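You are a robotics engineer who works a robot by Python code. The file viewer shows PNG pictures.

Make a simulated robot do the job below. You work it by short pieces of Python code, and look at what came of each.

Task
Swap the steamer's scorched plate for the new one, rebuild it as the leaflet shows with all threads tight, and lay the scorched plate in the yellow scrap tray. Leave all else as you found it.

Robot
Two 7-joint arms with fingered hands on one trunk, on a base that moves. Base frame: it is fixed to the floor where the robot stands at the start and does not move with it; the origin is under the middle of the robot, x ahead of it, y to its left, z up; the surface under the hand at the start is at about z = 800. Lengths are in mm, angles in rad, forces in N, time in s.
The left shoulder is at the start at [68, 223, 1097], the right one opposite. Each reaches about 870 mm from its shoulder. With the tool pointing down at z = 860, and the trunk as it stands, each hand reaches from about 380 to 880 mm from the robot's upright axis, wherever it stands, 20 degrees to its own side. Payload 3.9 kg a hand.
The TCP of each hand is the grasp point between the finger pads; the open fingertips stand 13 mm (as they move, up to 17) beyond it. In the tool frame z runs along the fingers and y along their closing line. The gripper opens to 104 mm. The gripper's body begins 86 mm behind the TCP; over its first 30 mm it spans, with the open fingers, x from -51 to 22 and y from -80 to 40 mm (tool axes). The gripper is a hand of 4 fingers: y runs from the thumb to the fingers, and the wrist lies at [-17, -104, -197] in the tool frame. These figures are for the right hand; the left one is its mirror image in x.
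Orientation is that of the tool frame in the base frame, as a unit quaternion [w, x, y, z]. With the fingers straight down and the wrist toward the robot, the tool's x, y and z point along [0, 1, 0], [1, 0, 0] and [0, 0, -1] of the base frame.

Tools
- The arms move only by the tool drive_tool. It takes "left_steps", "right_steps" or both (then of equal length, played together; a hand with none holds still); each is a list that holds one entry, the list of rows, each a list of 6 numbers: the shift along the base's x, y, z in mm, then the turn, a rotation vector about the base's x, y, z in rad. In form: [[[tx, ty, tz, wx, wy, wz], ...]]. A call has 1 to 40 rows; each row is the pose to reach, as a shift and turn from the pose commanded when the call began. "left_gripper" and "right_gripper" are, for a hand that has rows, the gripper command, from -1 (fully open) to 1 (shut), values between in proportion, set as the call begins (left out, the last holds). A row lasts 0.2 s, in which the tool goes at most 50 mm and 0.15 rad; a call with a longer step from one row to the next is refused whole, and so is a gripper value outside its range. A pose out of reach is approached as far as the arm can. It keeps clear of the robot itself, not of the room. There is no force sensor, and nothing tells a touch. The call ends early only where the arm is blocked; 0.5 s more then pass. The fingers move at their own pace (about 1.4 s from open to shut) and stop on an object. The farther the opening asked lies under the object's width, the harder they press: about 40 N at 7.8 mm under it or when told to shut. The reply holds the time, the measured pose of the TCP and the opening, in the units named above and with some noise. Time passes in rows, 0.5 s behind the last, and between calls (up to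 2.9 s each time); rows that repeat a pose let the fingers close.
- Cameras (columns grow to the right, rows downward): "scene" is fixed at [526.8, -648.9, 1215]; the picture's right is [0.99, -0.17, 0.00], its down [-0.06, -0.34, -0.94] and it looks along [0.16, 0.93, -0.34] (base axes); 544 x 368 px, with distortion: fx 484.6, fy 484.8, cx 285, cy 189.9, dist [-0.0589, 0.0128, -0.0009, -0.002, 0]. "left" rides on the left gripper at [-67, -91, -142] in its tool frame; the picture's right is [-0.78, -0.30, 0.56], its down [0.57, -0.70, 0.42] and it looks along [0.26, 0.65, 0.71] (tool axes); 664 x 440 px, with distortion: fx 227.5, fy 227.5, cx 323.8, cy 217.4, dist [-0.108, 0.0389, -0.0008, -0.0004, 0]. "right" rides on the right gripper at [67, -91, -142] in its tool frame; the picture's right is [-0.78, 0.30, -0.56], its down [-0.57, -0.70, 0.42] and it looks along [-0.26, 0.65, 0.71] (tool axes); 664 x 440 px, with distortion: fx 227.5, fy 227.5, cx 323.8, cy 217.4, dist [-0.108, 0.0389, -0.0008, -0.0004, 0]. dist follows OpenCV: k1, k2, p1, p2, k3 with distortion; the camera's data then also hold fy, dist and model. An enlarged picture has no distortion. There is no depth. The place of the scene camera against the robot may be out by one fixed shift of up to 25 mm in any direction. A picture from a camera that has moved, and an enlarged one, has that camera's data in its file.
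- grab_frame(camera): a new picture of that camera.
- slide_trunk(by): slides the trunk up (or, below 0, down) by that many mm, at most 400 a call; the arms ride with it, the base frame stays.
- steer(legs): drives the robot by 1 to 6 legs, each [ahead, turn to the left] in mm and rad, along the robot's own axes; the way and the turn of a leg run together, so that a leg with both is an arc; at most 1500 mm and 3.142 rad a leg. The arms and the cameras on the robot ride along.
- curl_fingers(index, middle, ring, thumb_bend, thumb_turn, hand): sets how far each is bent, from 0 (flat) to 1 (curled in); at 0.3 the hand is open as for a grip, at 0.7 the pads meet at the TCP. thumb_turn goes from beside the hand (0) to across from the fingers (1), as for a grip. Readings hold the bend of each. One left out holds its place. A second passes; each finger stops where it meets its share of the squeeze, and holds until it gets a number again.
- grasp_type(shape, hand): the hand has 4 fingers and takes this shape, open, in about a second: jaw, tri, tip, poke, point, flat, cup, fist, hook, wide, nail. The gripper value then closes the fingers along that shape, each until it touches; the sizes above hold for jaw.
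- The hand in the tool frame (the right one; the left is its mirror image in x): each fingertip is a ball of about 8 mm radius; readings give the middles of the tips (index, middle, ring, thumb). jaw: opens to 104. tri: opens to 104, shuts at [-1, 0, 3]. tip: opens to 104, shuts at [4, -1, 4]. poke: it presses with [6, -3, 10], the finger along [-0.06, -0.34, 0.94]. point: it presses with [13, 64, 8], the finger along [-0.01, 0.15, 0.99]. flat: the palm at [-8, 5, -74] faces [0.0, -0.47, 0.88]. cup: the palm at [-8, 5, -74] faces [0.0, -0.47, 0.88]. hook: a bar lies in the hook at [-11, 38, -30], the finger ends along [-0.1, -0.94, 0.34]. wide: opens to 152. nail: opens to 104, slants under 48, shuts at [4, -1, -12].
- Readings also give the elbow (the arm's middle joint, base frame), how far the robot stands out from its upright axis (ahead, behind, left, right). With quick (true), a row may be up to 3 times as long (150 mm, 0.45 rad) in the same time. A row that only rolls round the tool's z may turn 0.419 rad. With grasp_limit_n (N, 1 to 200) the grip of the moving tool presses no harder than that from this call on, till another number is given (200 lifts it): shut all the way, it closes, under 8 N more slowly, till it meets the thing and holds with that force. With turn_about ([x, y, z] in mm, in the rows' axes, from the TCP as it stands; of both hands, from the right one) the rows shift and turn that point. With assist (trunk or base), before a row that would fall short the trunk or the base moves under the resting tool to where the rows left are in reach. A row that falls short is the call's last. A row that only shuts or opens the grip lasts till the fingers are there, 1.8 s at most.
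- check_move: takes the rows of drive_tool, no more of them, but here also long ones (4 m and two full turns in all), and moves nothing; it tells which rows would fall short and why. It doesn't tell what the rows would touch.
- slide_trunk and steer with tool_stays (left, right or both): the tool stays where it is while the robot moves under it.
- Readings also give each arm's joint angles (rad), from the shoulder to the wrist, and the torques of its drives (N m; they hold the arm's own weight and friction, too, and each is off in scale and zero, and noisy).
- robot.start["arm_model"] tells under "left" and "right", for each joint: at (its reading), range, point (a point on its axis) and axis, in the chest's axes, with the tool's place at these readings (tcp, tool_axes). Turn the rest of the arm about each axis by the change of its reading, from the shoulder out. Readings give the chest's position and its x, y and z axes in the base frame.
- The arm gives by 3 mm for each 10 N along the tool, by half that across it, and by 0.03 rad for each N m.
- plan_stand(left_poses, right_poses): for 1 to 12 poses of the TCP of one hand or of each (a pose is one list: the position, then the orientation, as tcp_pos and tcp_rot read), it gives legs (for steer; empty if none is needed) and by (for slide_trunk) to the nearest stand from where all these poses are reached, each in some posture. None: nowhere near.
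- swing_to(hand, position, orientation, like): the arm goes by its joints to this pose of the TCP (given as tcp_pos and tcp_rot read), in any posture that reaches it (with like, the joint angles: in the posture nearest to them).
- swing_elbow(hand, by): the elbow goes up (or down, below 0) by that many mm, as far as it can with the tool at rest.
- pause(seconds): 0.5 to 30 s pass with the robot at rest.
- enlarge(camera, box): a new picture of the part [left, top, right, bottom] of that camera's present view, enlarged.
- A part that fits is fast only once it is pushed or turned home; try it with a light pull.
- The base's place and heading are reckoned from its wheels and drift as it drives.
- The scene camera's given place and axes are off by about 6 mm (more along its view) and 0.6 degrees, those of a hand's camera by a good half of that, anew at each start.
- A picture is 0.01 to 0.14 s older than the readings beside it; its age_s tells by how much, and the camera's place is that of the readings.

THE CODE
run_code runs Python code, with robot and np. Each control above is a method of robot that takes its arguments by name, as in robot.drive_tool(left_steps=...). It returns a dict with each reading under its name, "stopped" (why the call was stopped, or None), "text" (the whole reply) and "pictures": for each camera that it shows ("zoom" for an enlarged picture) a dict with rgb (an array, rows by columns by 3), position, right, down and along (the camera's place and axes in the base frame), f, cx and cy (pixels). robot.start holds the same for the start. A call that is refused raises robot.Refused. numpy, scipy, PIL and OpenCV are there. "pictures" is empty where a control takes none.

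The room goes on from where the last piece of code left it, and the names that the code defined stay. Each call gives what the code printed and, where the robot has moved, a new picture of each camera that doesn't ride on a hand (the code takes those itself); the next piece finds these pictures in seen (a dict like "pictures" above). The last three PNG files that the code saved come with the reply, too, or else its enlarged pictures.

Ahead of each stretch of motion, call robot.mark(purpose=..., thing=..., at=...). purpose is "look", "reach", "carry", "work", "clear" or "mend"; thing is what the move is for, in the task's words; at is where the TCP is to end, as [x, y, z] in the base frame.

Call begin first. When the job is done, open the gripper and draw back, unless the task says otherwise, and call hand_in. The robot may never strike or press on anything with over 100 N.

Request:
begin()

```text
The code runs in /workdir/runs/start0.
clock: 0.0
left_tcp_pos: [424.3, 430.8, 1082.8]
left_tcp_rot: [0.001, 0.708, 0.707, 0.001]
left_opening: 103.9
left_shape: jaw
left_bend: [0.3, 0.3, 0.3, 0.3, 0.98]
left_fingertips: [[-10.8, 59.0, 3.6], [11.2, 60.6, 3.9], [34.8, 59.9, 0.1], [0.0, -59.9, 1.1]]
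left_joint angles: [-0.12, 1.295, 0.812, 2.234, 1.454, -1.707, 0.433]
left_joint torques: [5.64, 11.78, 5.03, -0.12, -1.22, 0.38, -0.06]
left_elbow: [69.6, 508.3, 1037.4]
right_tcp_pos: [616.9, -50.1, 1069.2]
right_tcp_rot: [0.0, 0.708, 0.707, -0.001]
right_opening: 103.5
right_shape: jaw
right_bend: [0.3, 0.3, 0.3, 0.3, 0.98]
right_fingertips: [[11.7, 59.1, 2.7], [-10.8, 59.8, 4.0], [-34.8, 59.3, 0.5], [-0.2, -59.9, 1.2]]
right_joint angles: [1.559, 0.902, -0.967, 1.492, -1.946, 1.525, -2.262]
right_joint torques: [16.84, 4.51, 9.48, -2.28, 0.14, -0.47, -0.05]
right_elbow: [344.4, -351.4, 1171.6]
trunk travel left (down, up): [-550.0, 390.0]
robot x, y, heading: [1.7, 1.2, 0.004]
stands out: [693.0, 235.0, 577.0, 425.0]
chest position: [-0.4, -0.4, 1097.5]
chest axes: [[1.0, 0.0, -0.0002], [0.0, 1.0, -0.0001], [0.0002, 0.0001, 1.0]]
at 0 s; pictures: scene
```

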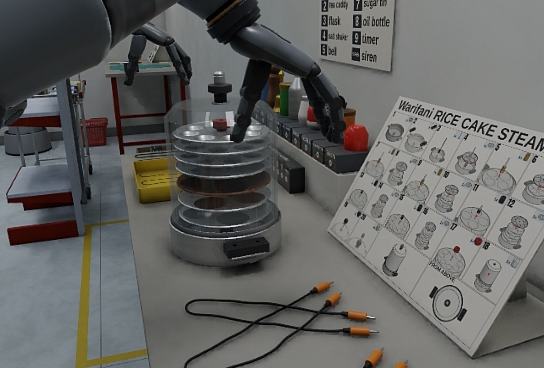

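```python
from PIL import Image
import json
def save(p,name):
    Image.fromarray(p['rgb']).save(name)
r=robot.enlarge(camera='scene',box=[320,90,544,368]); print(r['text']); save(r['pictures']['zoom'],'a.png'); print(r['pictures']['zoom']['rgb'].shape)
for c in ['left','right']:
    r=robot.grab_frame(camera=c); save(r['pictures'][c],c+'.png')
    print({k:v for k,v in r['pictures'][c].items() if k!='rgb'})
print(robot.start.keys())
print(robot.start['arm_model'])
```

```text
1.30 times; it has an f, cx and cy of its own
(371, 544, 3)
{'position': array([ 335.5,  365.1, 1224.7]), 'right': array([-0.2988, -0.7756, -0.556 ]), 'down': array([-0.7004,  0.5739, -0.4243]), 'along': array([ 0.6482,  0.2626, -0.7147]), 'f': 227.5, 'cx': 323.8, 'cy': 217.4, 'fy': 227.5, 'dist': array([-0.108 ,  0.0389, -0.0008, -0.0004,  0.    ]), 'model': 'radial', 'age_s': 0.023}
{'position': array([ 526.6,   18.3, 1212.3]), 'right': array([ 0.2962, -0.7765,  0.5562]), 'down': array([-0.7019, -0.5719, -0.4246]), 'along': array([ 0.6478, -0.2645, -0.7144]), 'f': 227.5, 'cx': 323.8, 'cy': 217.4, 'fy': 227.5, 'dist': array([-0.108 ,  0.0389, -0.0008, -0.0004,  0.    ]), 'model': 'radial', 'age_s': 0.019}
dict_keys(['stopped', 'text', 'clock', 'left_tcp_pos', 'left_tcp_rot', 'left_opening', 'left_shape', 'left_bend', 'left_fingertips', 'left_joint angles', 'left_joint torques', 'left_elbow', 'right_tcp_pos', 'right_tcp_rot', 'right_opening', 'right_shape', 'right_bend', 'right_fingertips', 'right_joint angles', 'right_joint torques', 'right_elbow', 'trunk travel left (down, up)', 'robot x, y, heading', 'stands out', 'chest position', 'chest axes', 'pictures', 'arm_model'])
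{'left': {'at': [-0.1213, 1.29503, 0.81193, 2.23367, 1.45421, -1.70641, 0.43214], 'range': [[-1.15192, 2.96706], [-0.40143, 2.56563], [-2.56563, 2.56563], [0.03491, 2.51327], [-2.86234, 2.86234], [-2.00713, 2.00713], [-3.00197, 3.00197]], 'point': [[69.8, 153.4, 0.1], [67.3, 222.9, 0.3], [61.6, 306.3, -23.0], [70.8, 507.4, -59.0], [152.6, 488.8, 16.8], [320.9, 448.5, 182.8], [354.0, 448.4, 138.9]], 'axis': [[0.0, -0.9553, -0.2956], [0.9927, 0.0358, -0.1154], [0.0658, -0.9611, 0.2683], [0.6507, -0.1625, -0.7418], [-0.6368, 0.4153, -0.6496], [-0.3351, -0.9079, -0.2519], [-0.6019, 0.0006, 0.7986]], 'slides': [False, False, False, False, False, False, False], 'tcp': [425.3, 431.5, -13.7], 'tool_axes': [[0.0008, 1.0, -0.0002], [1.0, -0.0008, 0.0001], [0.0001, -0.0002, -1.0]]}, 'right': {'at': [1.5591, 0.90286, -0.96709, 1.49313, -1.94657, 1.52594, -2.26282], 'range': [[-1.15192, 2.96706], [-0.40143, 2.56563], [-2.56563, 2.56563], [0.03491, 2.51327], [-2.86234, 2.86234], [-2.00713, 2.00713], [-3.00197, 3.00197]], 'point': [[69.8, -153.7, 0.1], [90.4, -217.2, 19.5], [161.8, -264.4, 33.2], [342.6, -350.4, 75.3], [424.4, -284.6, 117.2], [510.8, -67.0, 169.3], [543.9, -67.0, 125.4]], 'axis': [[0.0, -0.9554, 0.2954], [-0.0116, -0.2954, -0.9553], [0.8236, -0.5446, 0.1584], [-0.3123, -0.2024, 0.9282], [0.5359, 0.7692, 0.3481], [-0.615, 0.6381, -0.4633], [0.6019, 0.0004, -0.7985]], 'slides': [False, False, False, False, False, False, False], 'tcp': [615.3, -50.1, -27.2], 'tool_axes': [[-0.0002, 1.0, 0.0003], [1.0, 0.0002, 0.0002], [0.0002, 0.0003, -1.0]]}}
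at 0 s; pictures: a.png, left.png, right.png
```

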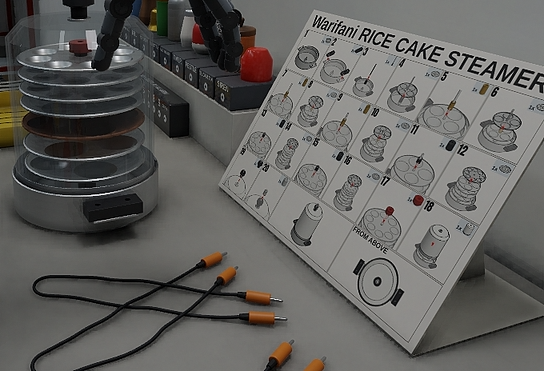

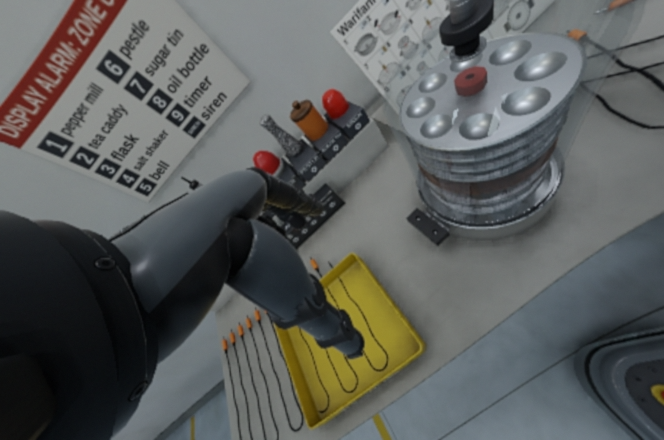

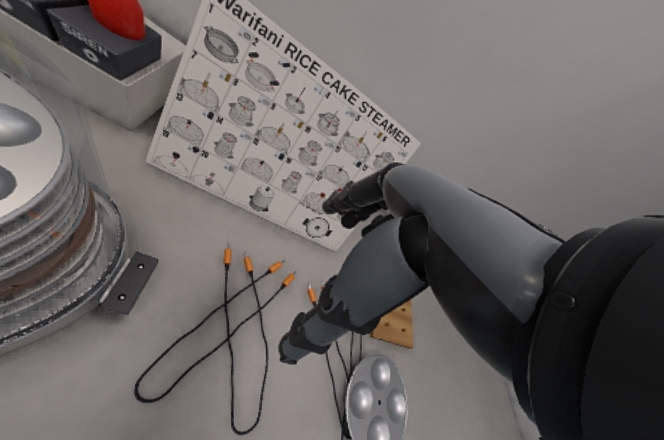

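```python
def zoom(cam,box,name,scale=None):
    r=robot.enlarge(camera=cam,box=box); p=r['pictures']['zoom']
    im=Image.fromarray(p['rgb'])
    if scale: im=im.resize((int(im.width*scale),int(im.height*scale)),Image.LANCZOS)
    im.save(name); print(r['text'],p['rgb'].shape)
    return p
z1=zoom('scene',[350,110,470,200],'a.png',2)
z2=zoom('scene',[425,120,544,220],'b.png',2)
z3=zoom('scene',[150,60,300,280],'c.png',2)
```

```text
4.08 times; it has an f, cx and cy of its own (371, 544, 3)
3.64 times; it has an f, cx and cy of its own (371, 544, 3)
1.68 times; it has an f, cx and cy of its own (371, 544, 3)
at 0 s; pictures: a.png, b.png, c.png
```

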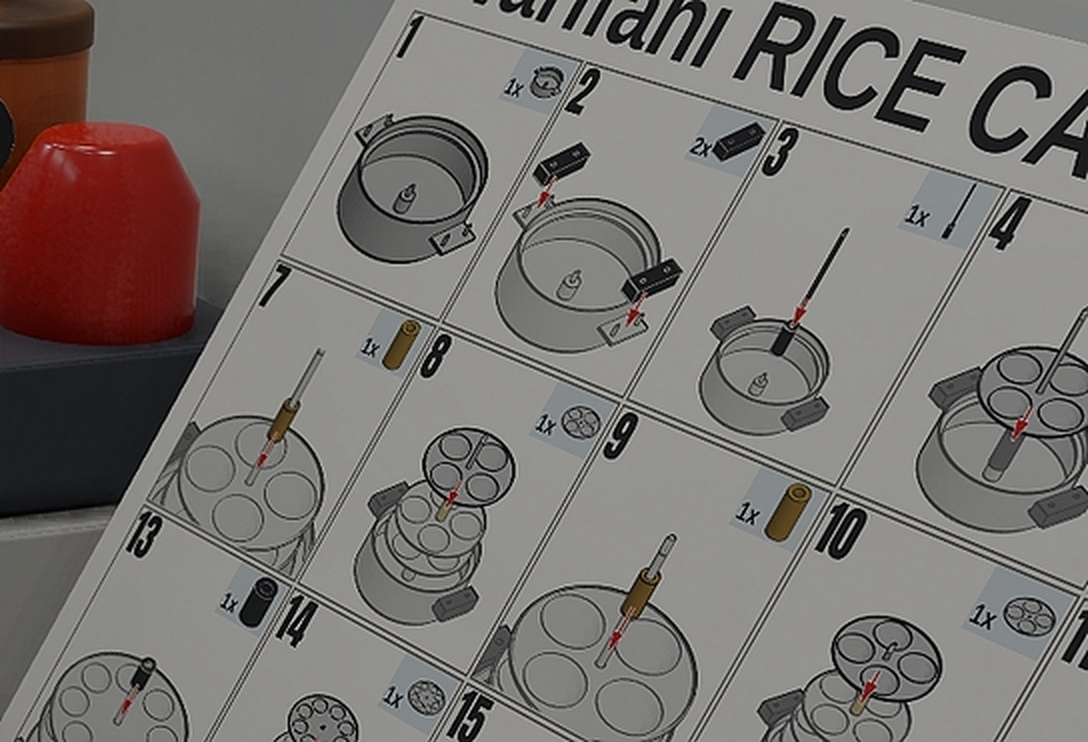

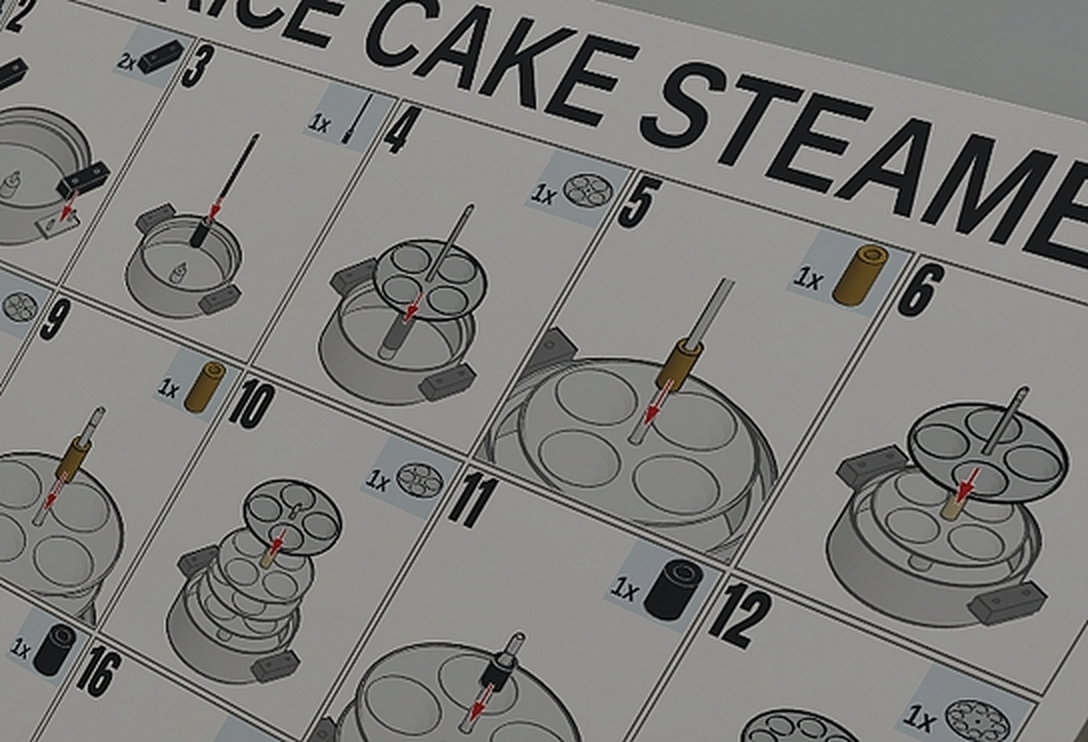

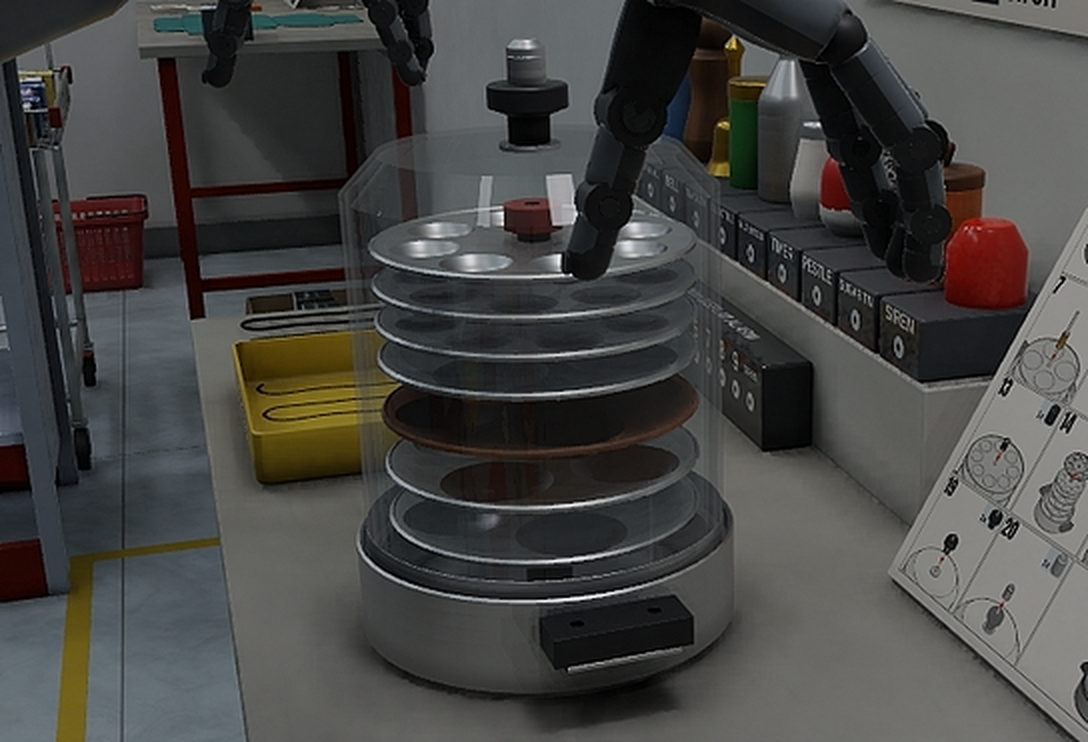

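```python
z1=zoom('scene',[325,175,435,265],'a.png',2)
z2=zoom('scene',[400,190,520,290],'b.png',2)
z3=zoom('scene',[370,230,520,340],'c.png',2)
```

```text
4.09 times; it has an f, cx and cy of its own (371, 544, 3)
3.64 times; it has an f, cx and cy of its own (371, 544, 3)
3.28 times; it has an f, cx and cy of its own (371, 544, 3)
at 0 s; pictures: a.png, b.png, c.png
```

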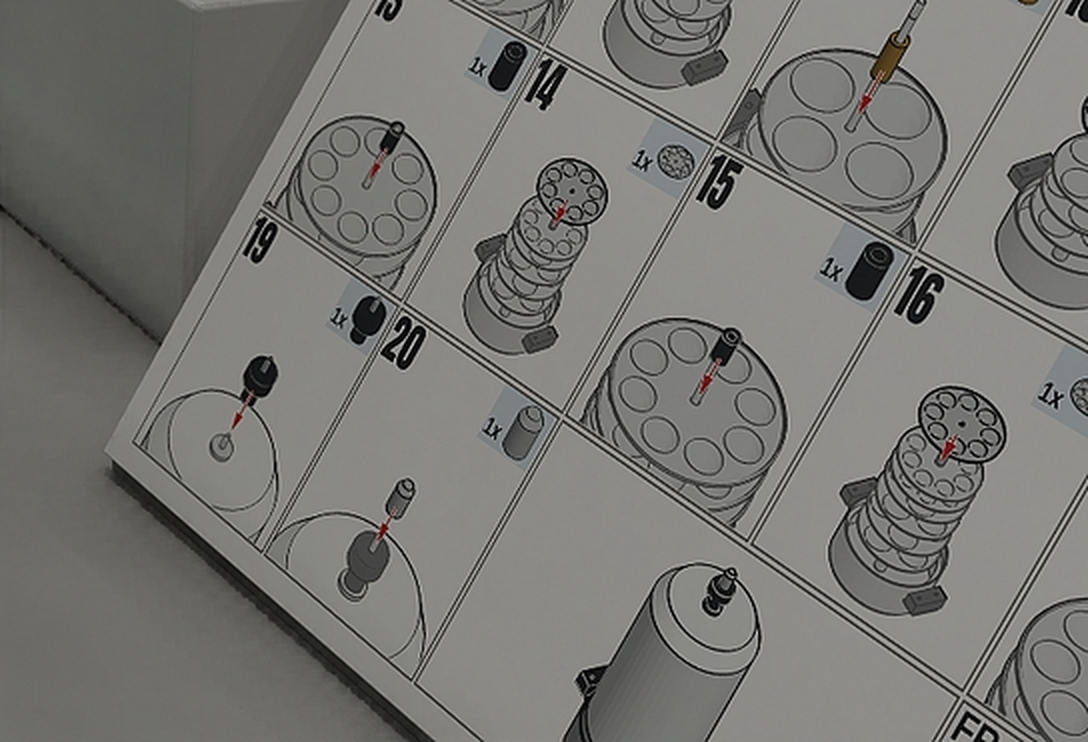

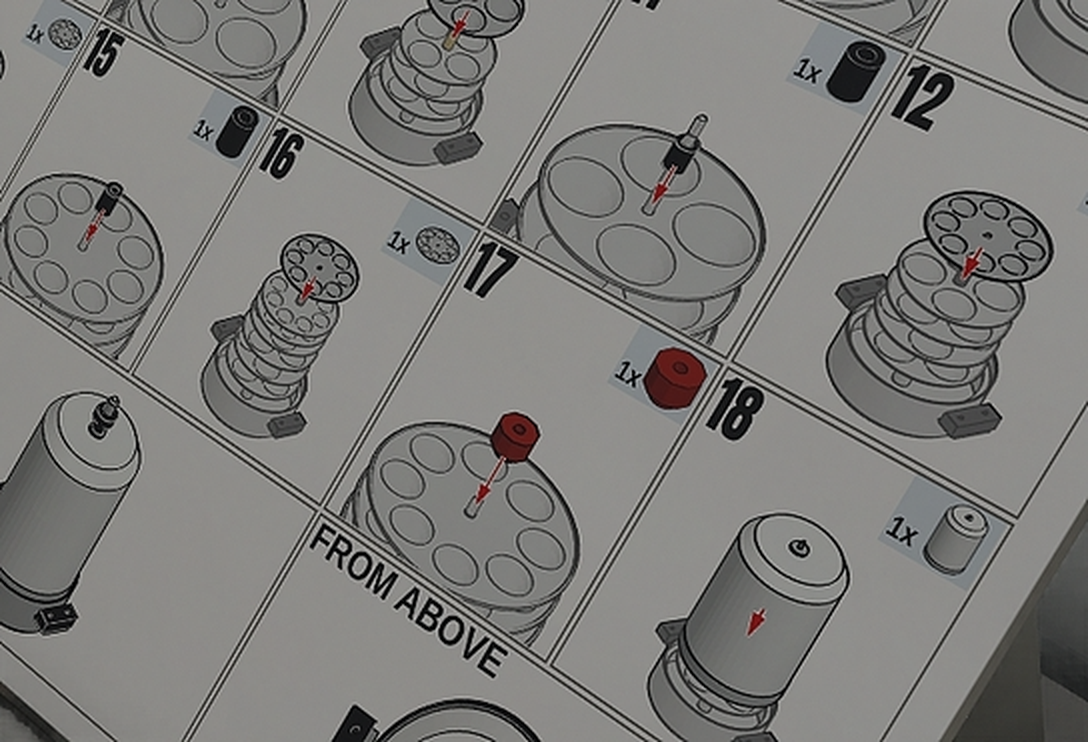

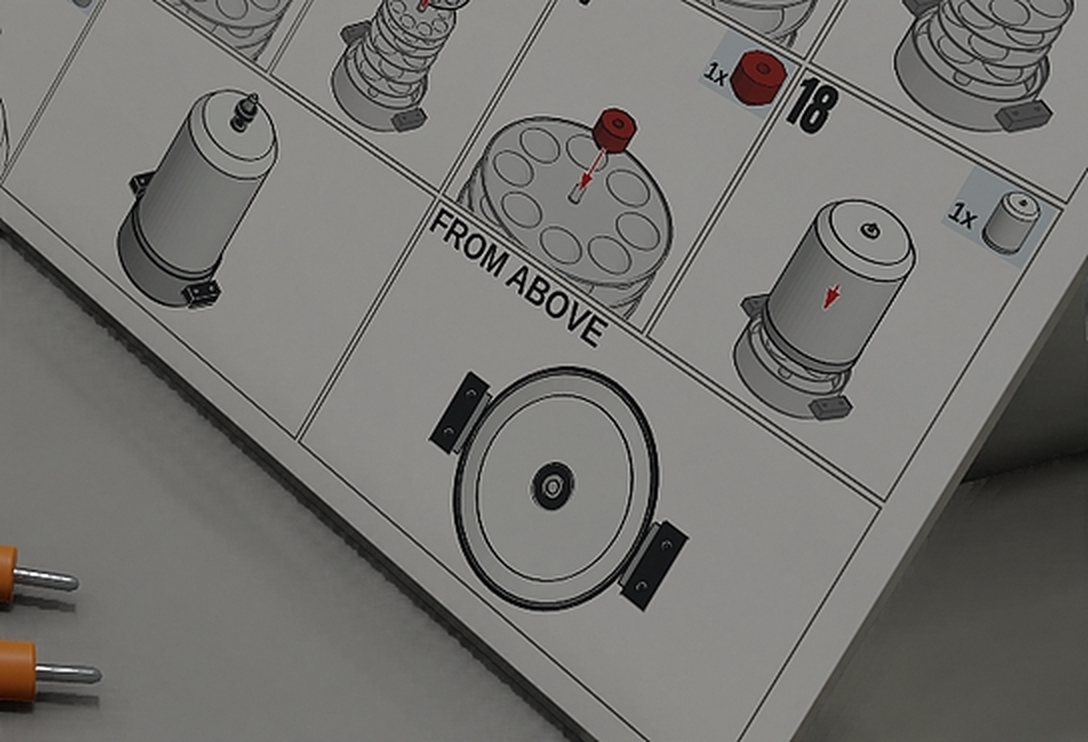

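```python
zl=zoom('left',[380,0,620,250],'a.png',1.6)
zr=zoom('right',[290,270,450,440],'b.png',1.6)
zr2=zoom('right',[0,60,200,380],'c.png',1.6)
for z in (zl,zr,zr2): print({k:v for k,v in z.items() if k!='rgb'})
print({k:v for k,v in robot.start['pictures']['scene'].items() if k!='rgb'})
```

```text
1.64 times; it has an f, cx and cy of its own (441, 664, 3)
2.34 times; it has an f, cx and cy of its own (441, 664, 3)
1.28 times; it has an f, cx and cy of its own (441, 664, 3)
{'position': array([ 335.5,  365.1, 1224.7]), 'right': array([-0.2988, -0.7756, -0.556 ]), 'down': array([-0.7004,  0.5739, -0.4243]), 'along': array([ 0.6482,  0.2626, -0.7147]), 'f': 372.5, 'cx': 26.2, 'cy': 382.8, 'age_s': 0.023}
{'position': array([ 526.6,   18.3, 1212.3]), 'right': array([ 0.2962, -0.7765,  0.5562]), 'down': array([-0.7019, -0.5719, -0.4246]), 'along': array([ 0.6478, -0.2645, -0.7144]), 'f': 532.1, 'cx': 214.4, 'cy': -124.3, 'age_s': 0.019}
{'position': array([ 526.6,   18.3, 1212.3]), 'right': array([ 0.2962, -0.7765,  0.5562]), 'down': array([-0.7019, -0.5719, -0.4246]), 'along': array([ 0.6478, -0.2645, -0.7144]), 'f': 291.1, 'cx': 630.7, 'cy': 215.9, 'age_s': 0.019}
{'position': array([ 526.8, -648.9, 1215. ]), 'right': array([ 0.9851, -0.1721,  0.    ]), 'down': array([-0.0589, -0.337 , -0.9397]), 'along': array([ 0.1617,  0.9257, -0.3421]), 'f': 484.6, 'cx': 285.0, 'cy': 189.9, 'fy': 484.8, 'dist': array([-0.0589,  0.0128, -0.0009, -0.002 ,  0.    ]), 'model': 'radial', 'age_s': 0.048}
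at 0 s; pictures: a.png, b.png, c.png
```

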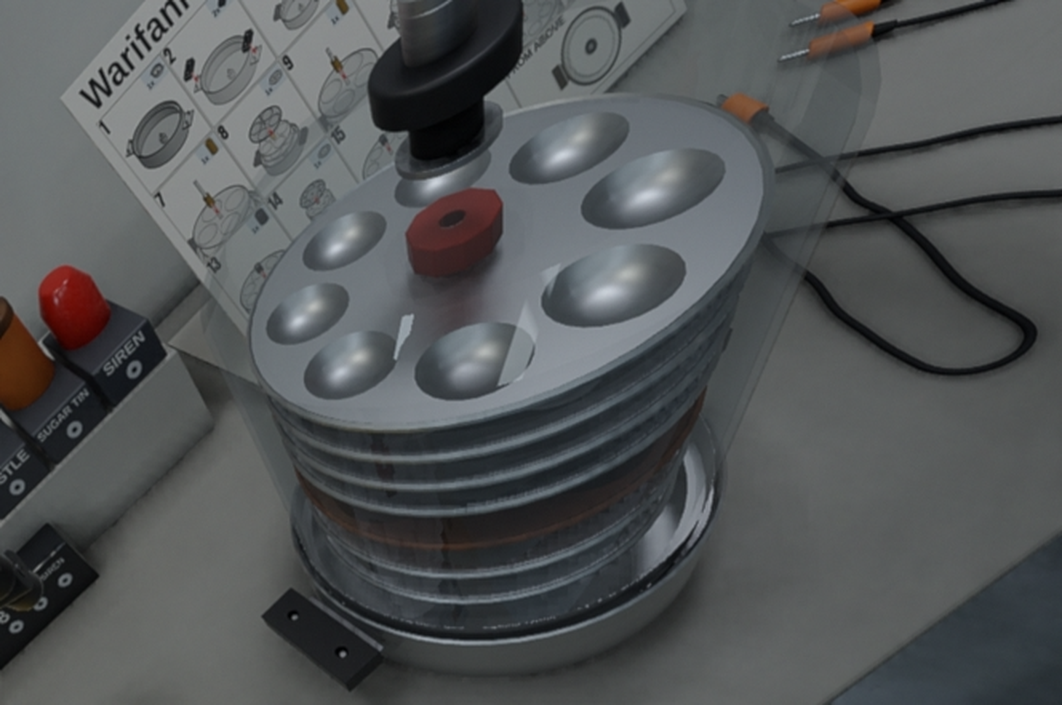

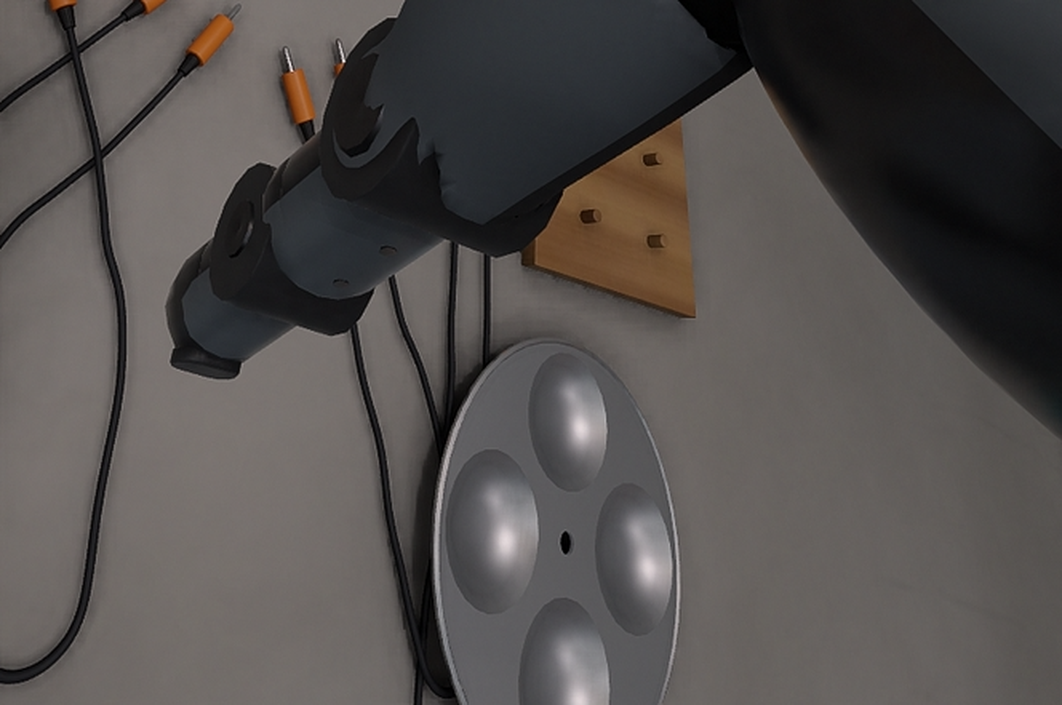

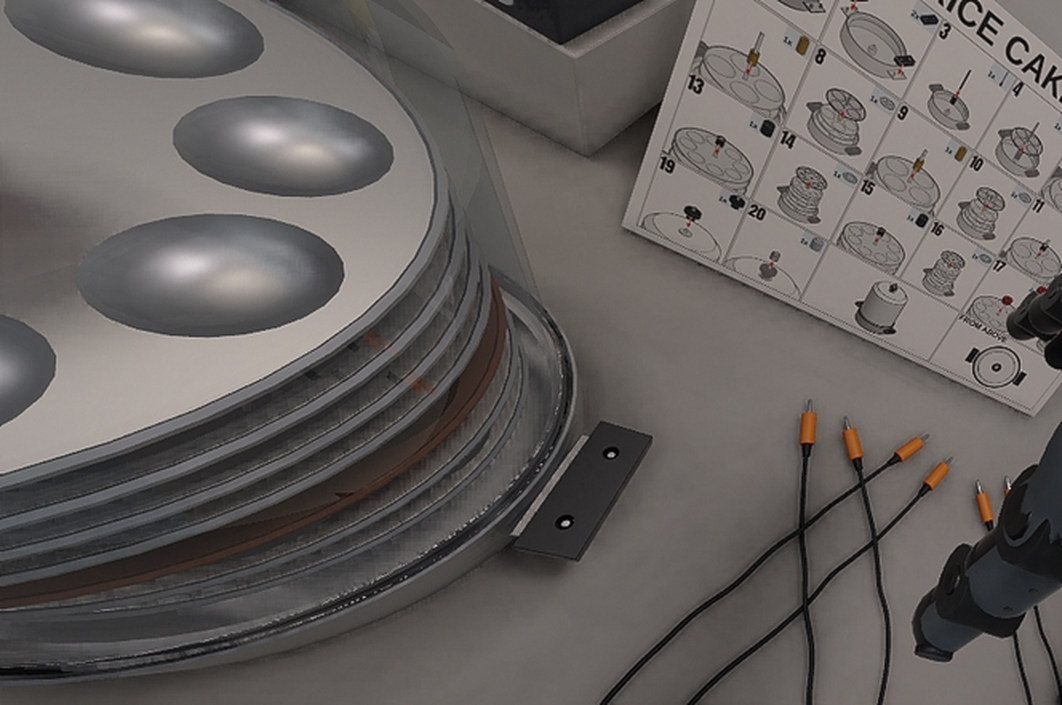

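```python
import cv2
from scipy.spatial.transform import Rotation as Rot
from scipy.optimize import least_squares
from PIL import ImageDraw
def ray(p,u,v,s=1.0):
    u=(u+0.5)/s-0.5; v=(v+0.5)/s-0.5
    fy=p.get('fy',p['f'])
    if 'dist' in p and p['dist'] is not None:
        K=np.array([[p['f'],0,p['cx']],[0,fy,p['cy']],[0,0,1]])
        xy=cv2.undistortPointsIter(np.array([[[u,v]]],float),K,np.array(p['dist'],float),None,None,(3,50,1e-9))[0,0]
    else: xy=np.array([(u-p['cx'])/p['f'],(v-p['cy'])/fy])
    d=xy[0]*np.array(p['right'])+xy[1]*np.array(p['down'])+np.array(p['along'])
    return np.array(p['position'],float),d/np.linalg.norm(d)
def proj(p,X,s=1.0):
    X=np.atleast_2d(X)-np.array(p['position'])
    z=X@np.array(p['along']); x=X@np.array(p['right'])/z; y=X@np.array(p['down'])/z
    if 'dist' in p and p['dist'] is not None:
        k1,k2,p1,p2,k3=p['dist']; r2=x*x+y*y; k=1+k1*r2+k2*r2*r2+k3*r2**3
        x,y=x*k+2*p1*x*y+p2*(r2+2*x*x), y*k+p1*(r2+2*y*y)+2*p2*x*y
    uv=np.stack([x*p['f']+p['cx'],y*p.get('fy',p['f'])+p['cy']],1)
    return (uv+0.5)*s-0.5
def onz(p,u,v,z,s=1.0):
    o,d=ray(p,u,v,s); return o+d*(z-o[2])/d[2]
def tri(rays):
    A=np.zeros((3,3));b=np.zeros(3)
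    for o,d in rays:
        M=np.eye(3)-np.outer(d,d);A+=M;b+=M@o
    X=np.linalg.solve(A,b)
    return X,[round(float(np.linalg.norm(np.cross(X-o,d))),1) for o,d in rays]
np.set_printoptions(precision=1,suppress=True)
S0=robot.start['pictures']['scene']
zs=zoom('scene',[150,60,300,280],'c.png',2)
L0=robot.grab_frame(camera='left')['pictures']['left']; R0=robot.grab_frame(camera='right')['pictures']['right']
print('nut top',tri([ray(zs,530,203,2),ray(zl,454,218,1.6)]))
print('handle screws near', tri([ray(zs,577,623,2),ray(zr2,566,522,1.6)]), tri([ray(zs,654,610,2),ray(zr2,611,453,1.6)]))
for name,uv in [('plate hole',(566,543)),('peg1',(594,215)),('peg2',(656,158)),('peg3',(660,240)),('board c1',(695,316)),('board c2',(522,263))]:
    print(name,onz(zr,*uv,815,1.6))
print('leaflet corner', tri([ray(S0,327,231),ray(zr2,623,226,1.6)]))
print('leaflet corner2', tri([ray(S0,472,355),ray(zr2,1035,414,1.6)]))
print('ledge corner', tri([ray(zs,921,390,2),ray(zr2,577,57,1.6),ray(zl,168,347,1.6)]))
for uv in [(308,428),(424,350),(354,253),(270,310)]: print('tray',onz(L0,*uv,830))
```

```text
1.68 times; it has an f, cx and cy of its own (371, 544, 3)
nut top (array([ 556.1,  209.7, 1033.5]), [6.0, 6.0])
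handle screws near (array([560.7,  84.6, 851.1]), [8.4, 8.4]) (array([600.6,  93.9, 849.6]), [8.3, 8.3])
plate hole [ 574.8 -390.4  815. ]
peg1 [ 733.4 -386.4  815. ]
peg2 [ 793.7 -437.5  815. ]
peg3 [ 743.4 -445.6  815. ]
board c1 [ 712.  -480.6  815. ]
board c2 [ 684.7 -335.6  815. ]
leaflet corner (array([761.9, 226.3, 793.7]), [5.9, 5.9])
leaflet corner2 (array([ 842.6, -198. ,  804.3]), [7.3, 7.3])
ledge corner (array([797.2, 285.2, 893.9]), [3.8, 4.0, 0.9])
tray [325.5 686.3 830. ]
tray [360.6 446.7 830. ]
tray [565.3 480.1 830. ]
tray [558.9 724.7 830. ]
at 0 s; pictures: c.png
```

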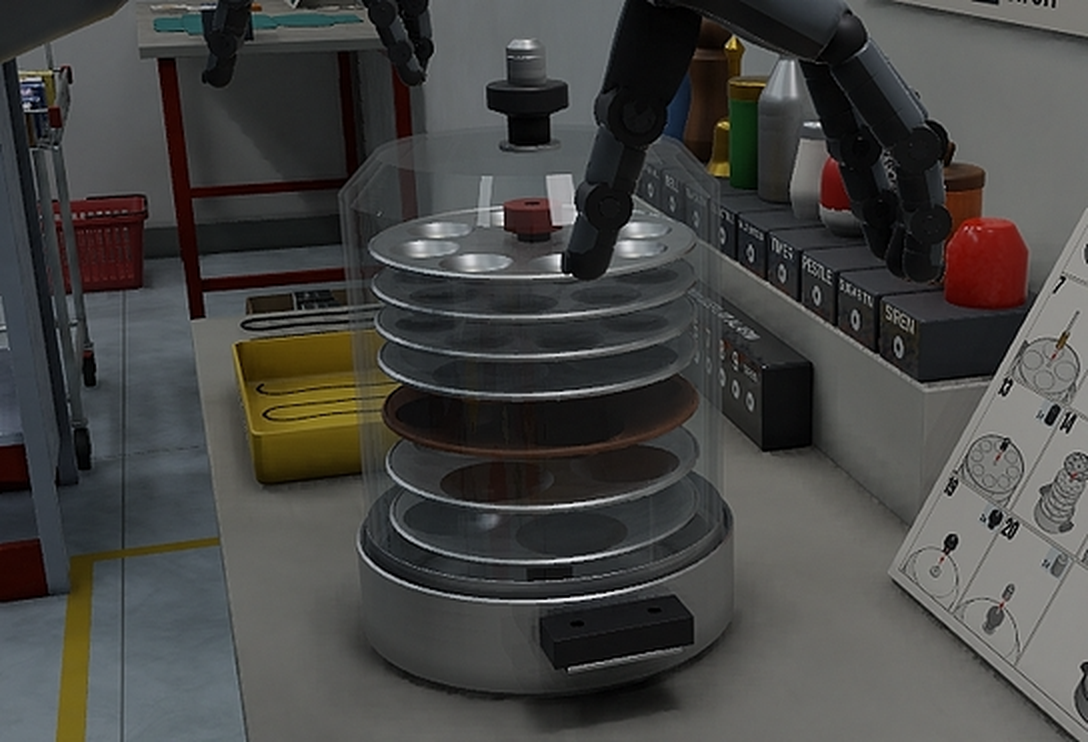

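```python
def ortho(p,x0,x1,y0,y1,z,res=1.5,grid=100):
    xs=np.arange(x1,x0,-res); ys=np.arange(y1,y0,-res)
    X,Y=np.meshgrid(xs,ys,indexing='ij')
    P=np.stack([X.ravel(),Y.ravel(),np.full(X.size,z)],1)
    uv=proj(p,P).reshape(X.shape+(2,)).astype(np.float32)
    Q=P-np.array(p['position']); zz=(Q@np.array(p['along']))
    bad=(zz<0.35*np.linalg.norm(Q,axis=1)).reshape(X.shape)
    im=cv2.remap(p['rgb'],uv[...,0],uv[...,1],cv2.INTER_CUBIC); im[bad]=0
    im=Image.fromarray(im); d=ImageDraw.Draw(im)
    if grid:
        for x in range(int(np.ceil(x0/grid)*grid),int(x1),grid):
            d.line([(0,(x1-x)/res),(im.width,(x1-x)/res)],fill=(0,255,255),width=1); d.text((2,(x1-x)/res),str(x),fill=(255,255,0))
        for y in range(int(np.ceil(y0/grid)*grid),int(y1),grid):
            d.line([((y1-y)/res,0),((y1-y)/res,im.height)],fill=(0,255,255),width=1); d.text(((y1-y)/res,2),str(y),fill=(255,255,0))
    return im
ortho(L0,200,1050,-500,1200,800).save('a.png')
ortho(R0,200,1050,-1000,500,800).save('b.png')
ortho(S0,200,1050,-500,1200,800).save('c.png')
```

```text
at 0 s; pictures: a.png, b.png, c.png
```

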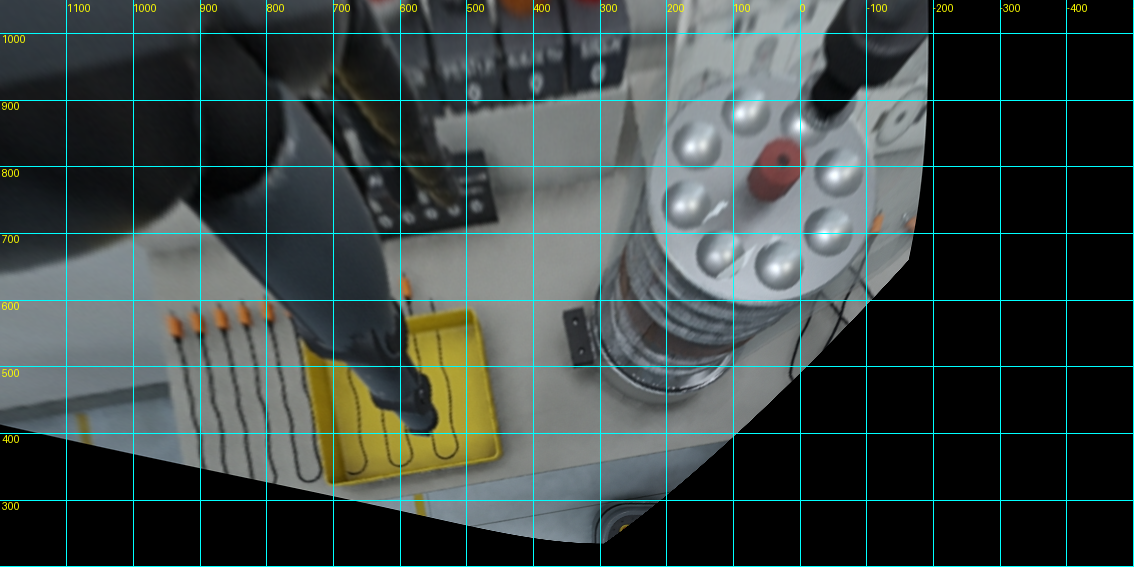

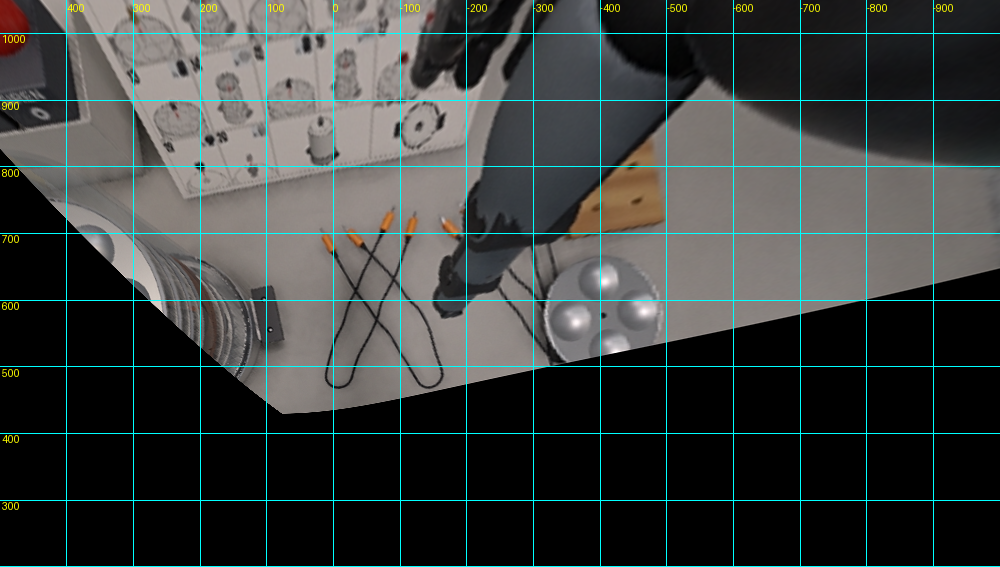

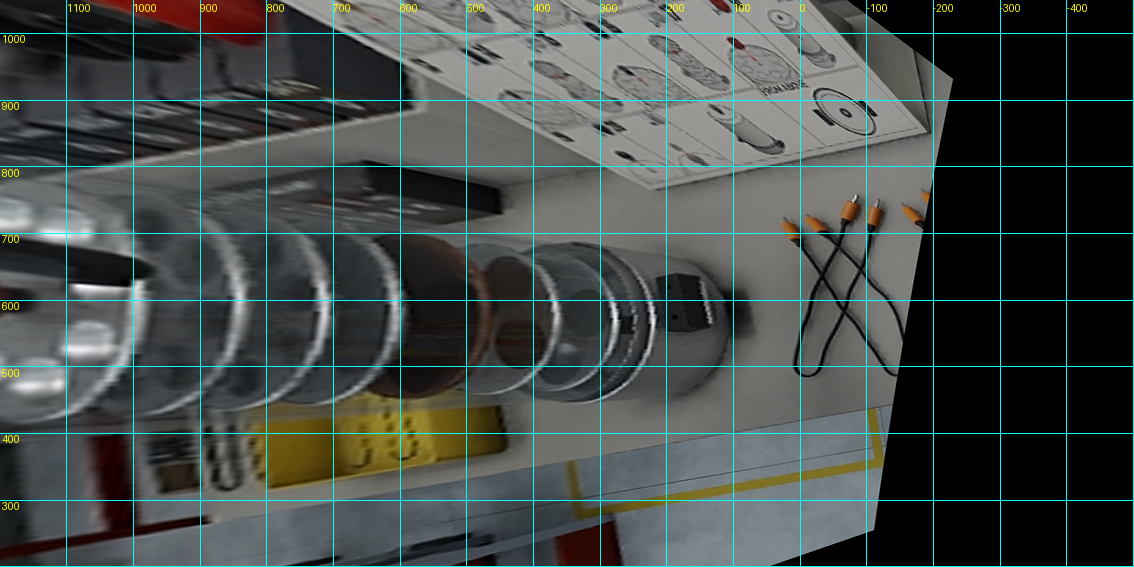

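```python
zh=zoom('scene',[205,20,365,150],'a.png',2)
zt=zoom('scene',[165,62,275,140],'b.png',2)
zb=zoom('scene',[165,150,290,240],'c.png',2)
```

```text
2.82 times; it has an f, cx and cy of its own (371, 544, 3)
4.72 times; it has an f, cx and cy of its own (371, 544, 3)
4.12 times; it has an f, cx and cy of its own (371, 544, 3)
at 0 s; pictures: a.png, b.png, c.png
```

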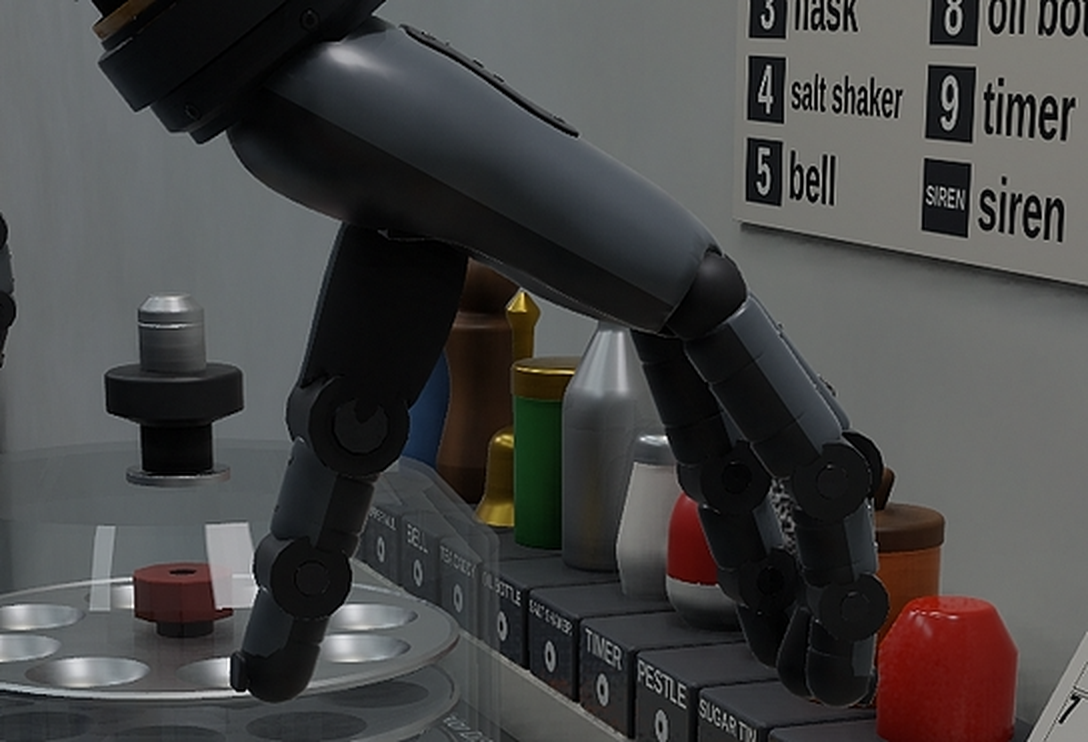

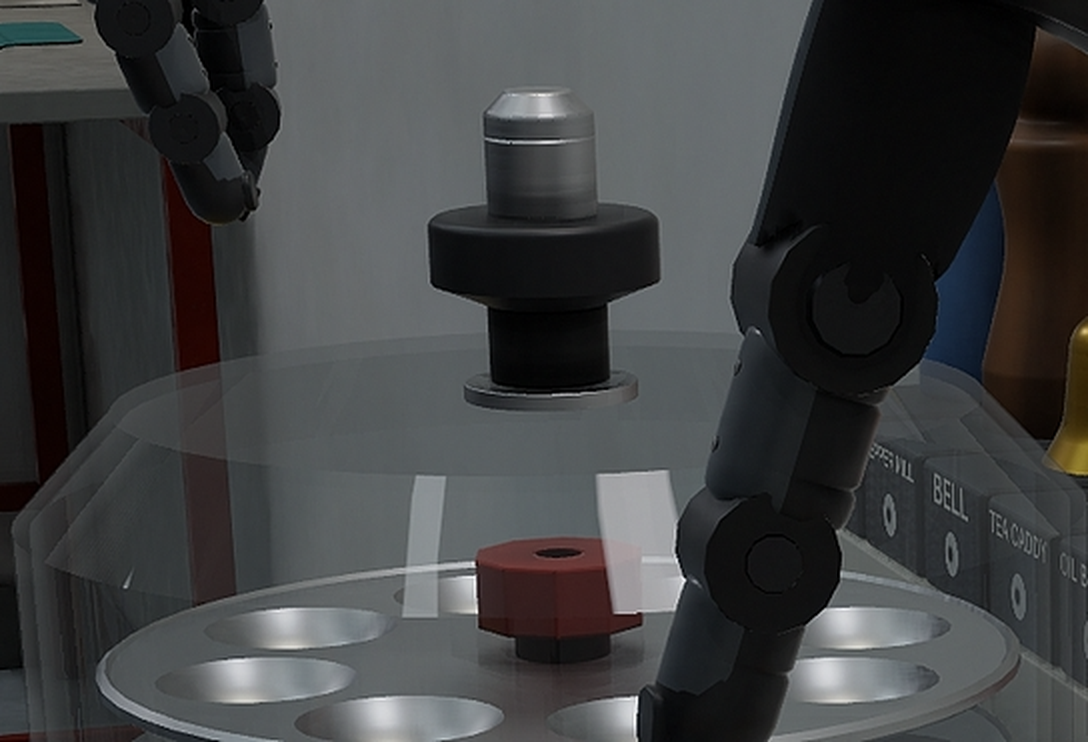

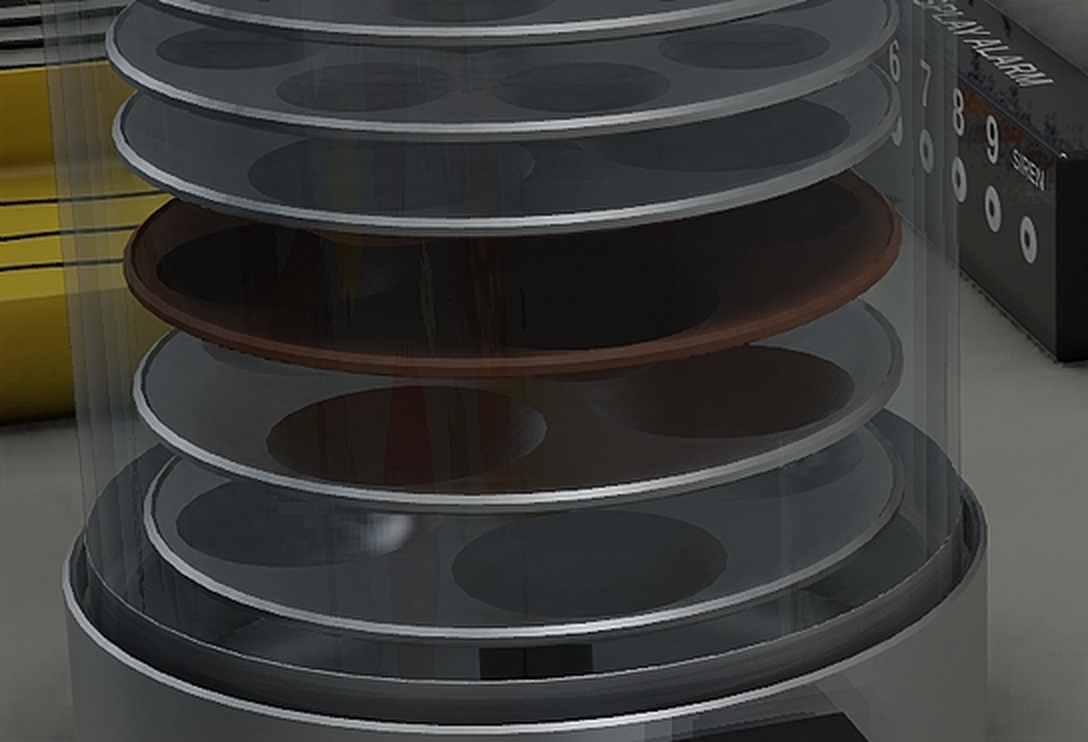

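```python
za=zoom('scene',[290,265,420,368],'a.png',2)
zb_=zoom('right',[200,225,330,315],'b.png',1.6)
zc=zoom('left',[240,150,450,440],'c.png',1.6)
```

```text
3.52 times; it has an f, cx and cy of its own (371, 544, 3)
4.64 times; it has an f, cx and cy of its own (441, 664, 3)
1.41 times; it has an f, cx and cy of its own (441, 664, 3)
at 0 s; pictures: a.png, b.png, c.png
```

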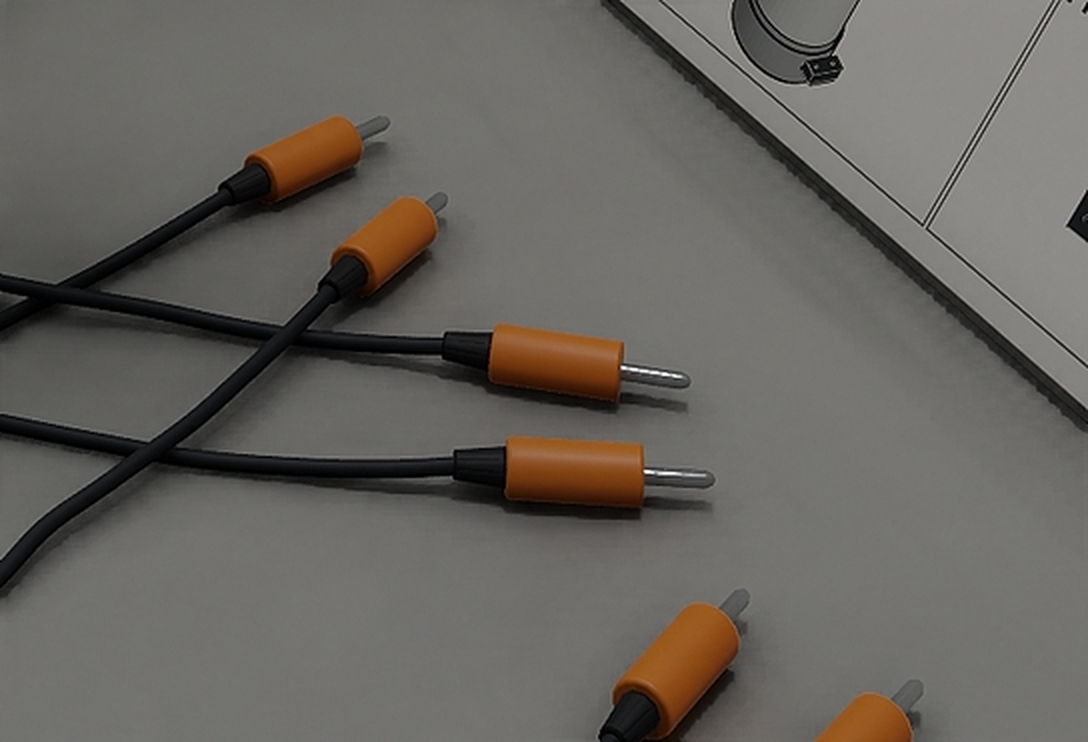

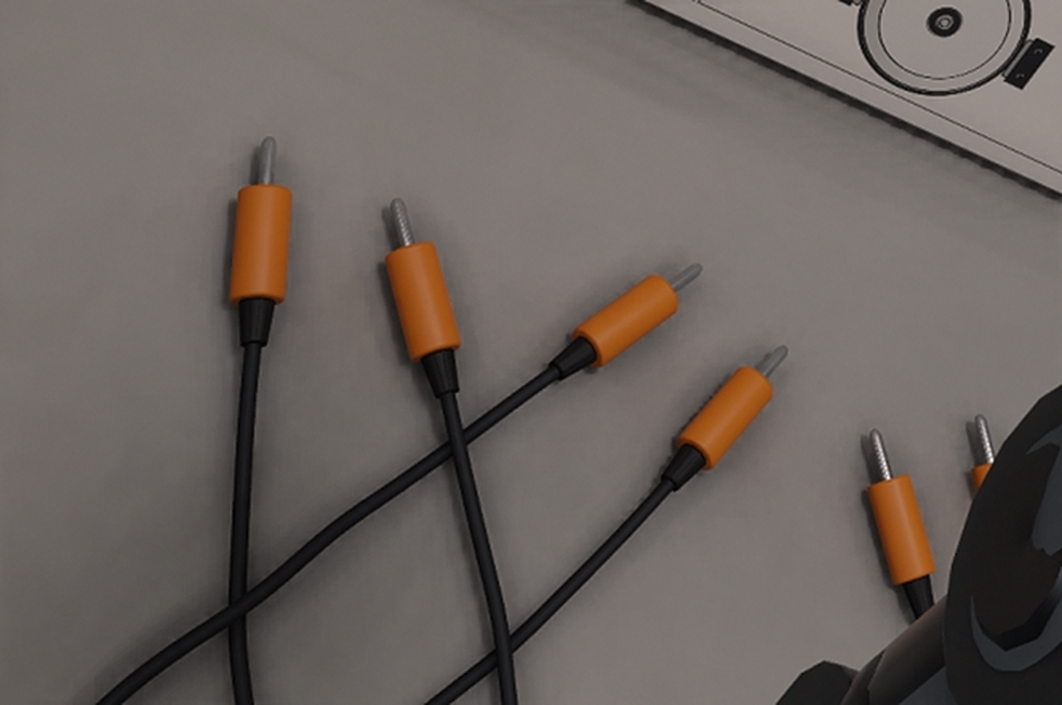

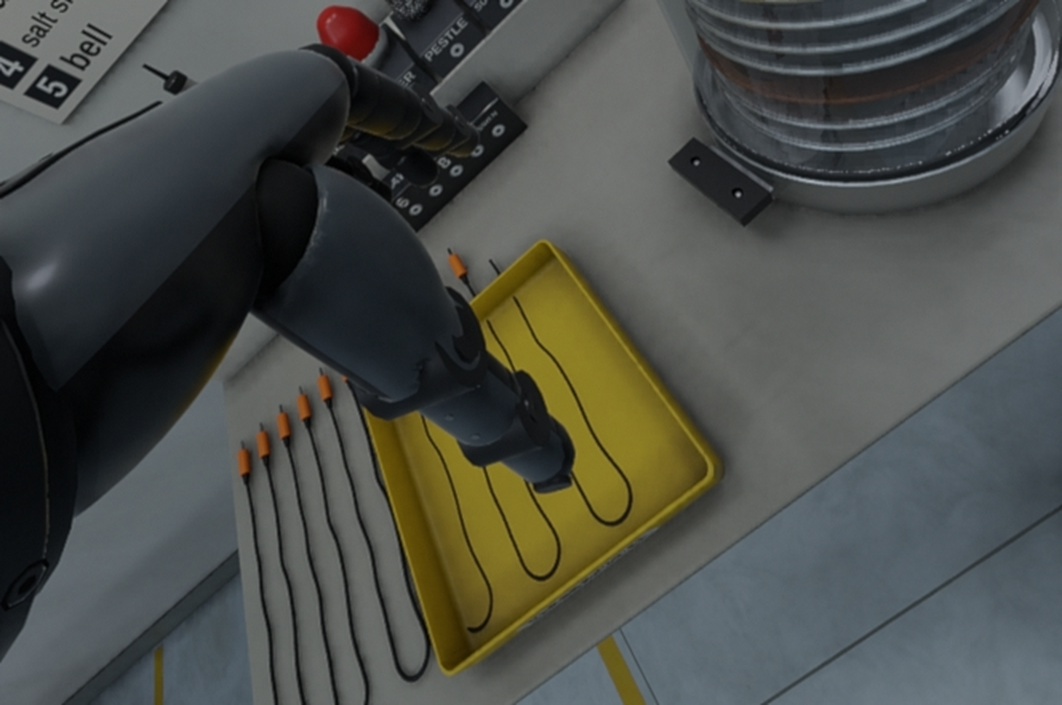

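```python
zd=zoom('scene',[120,135,220,210],'a.png',2)
ze=zoom('left',[420,0,530,110],'b.png',1.6)
zf=zoom('scene',[160,200,300,275],'c.png',2)
```

```text
4.92 times; it has an f, cx and cy of its own (371, 544, 3)
3.60 times; it has an f, cx and cy of its own (441, 664, 3)
3.87 times; it has an f, cx and cy of its own (371, 544, 3)
at 0 s; pictures: a.png, b.png, c.png
```

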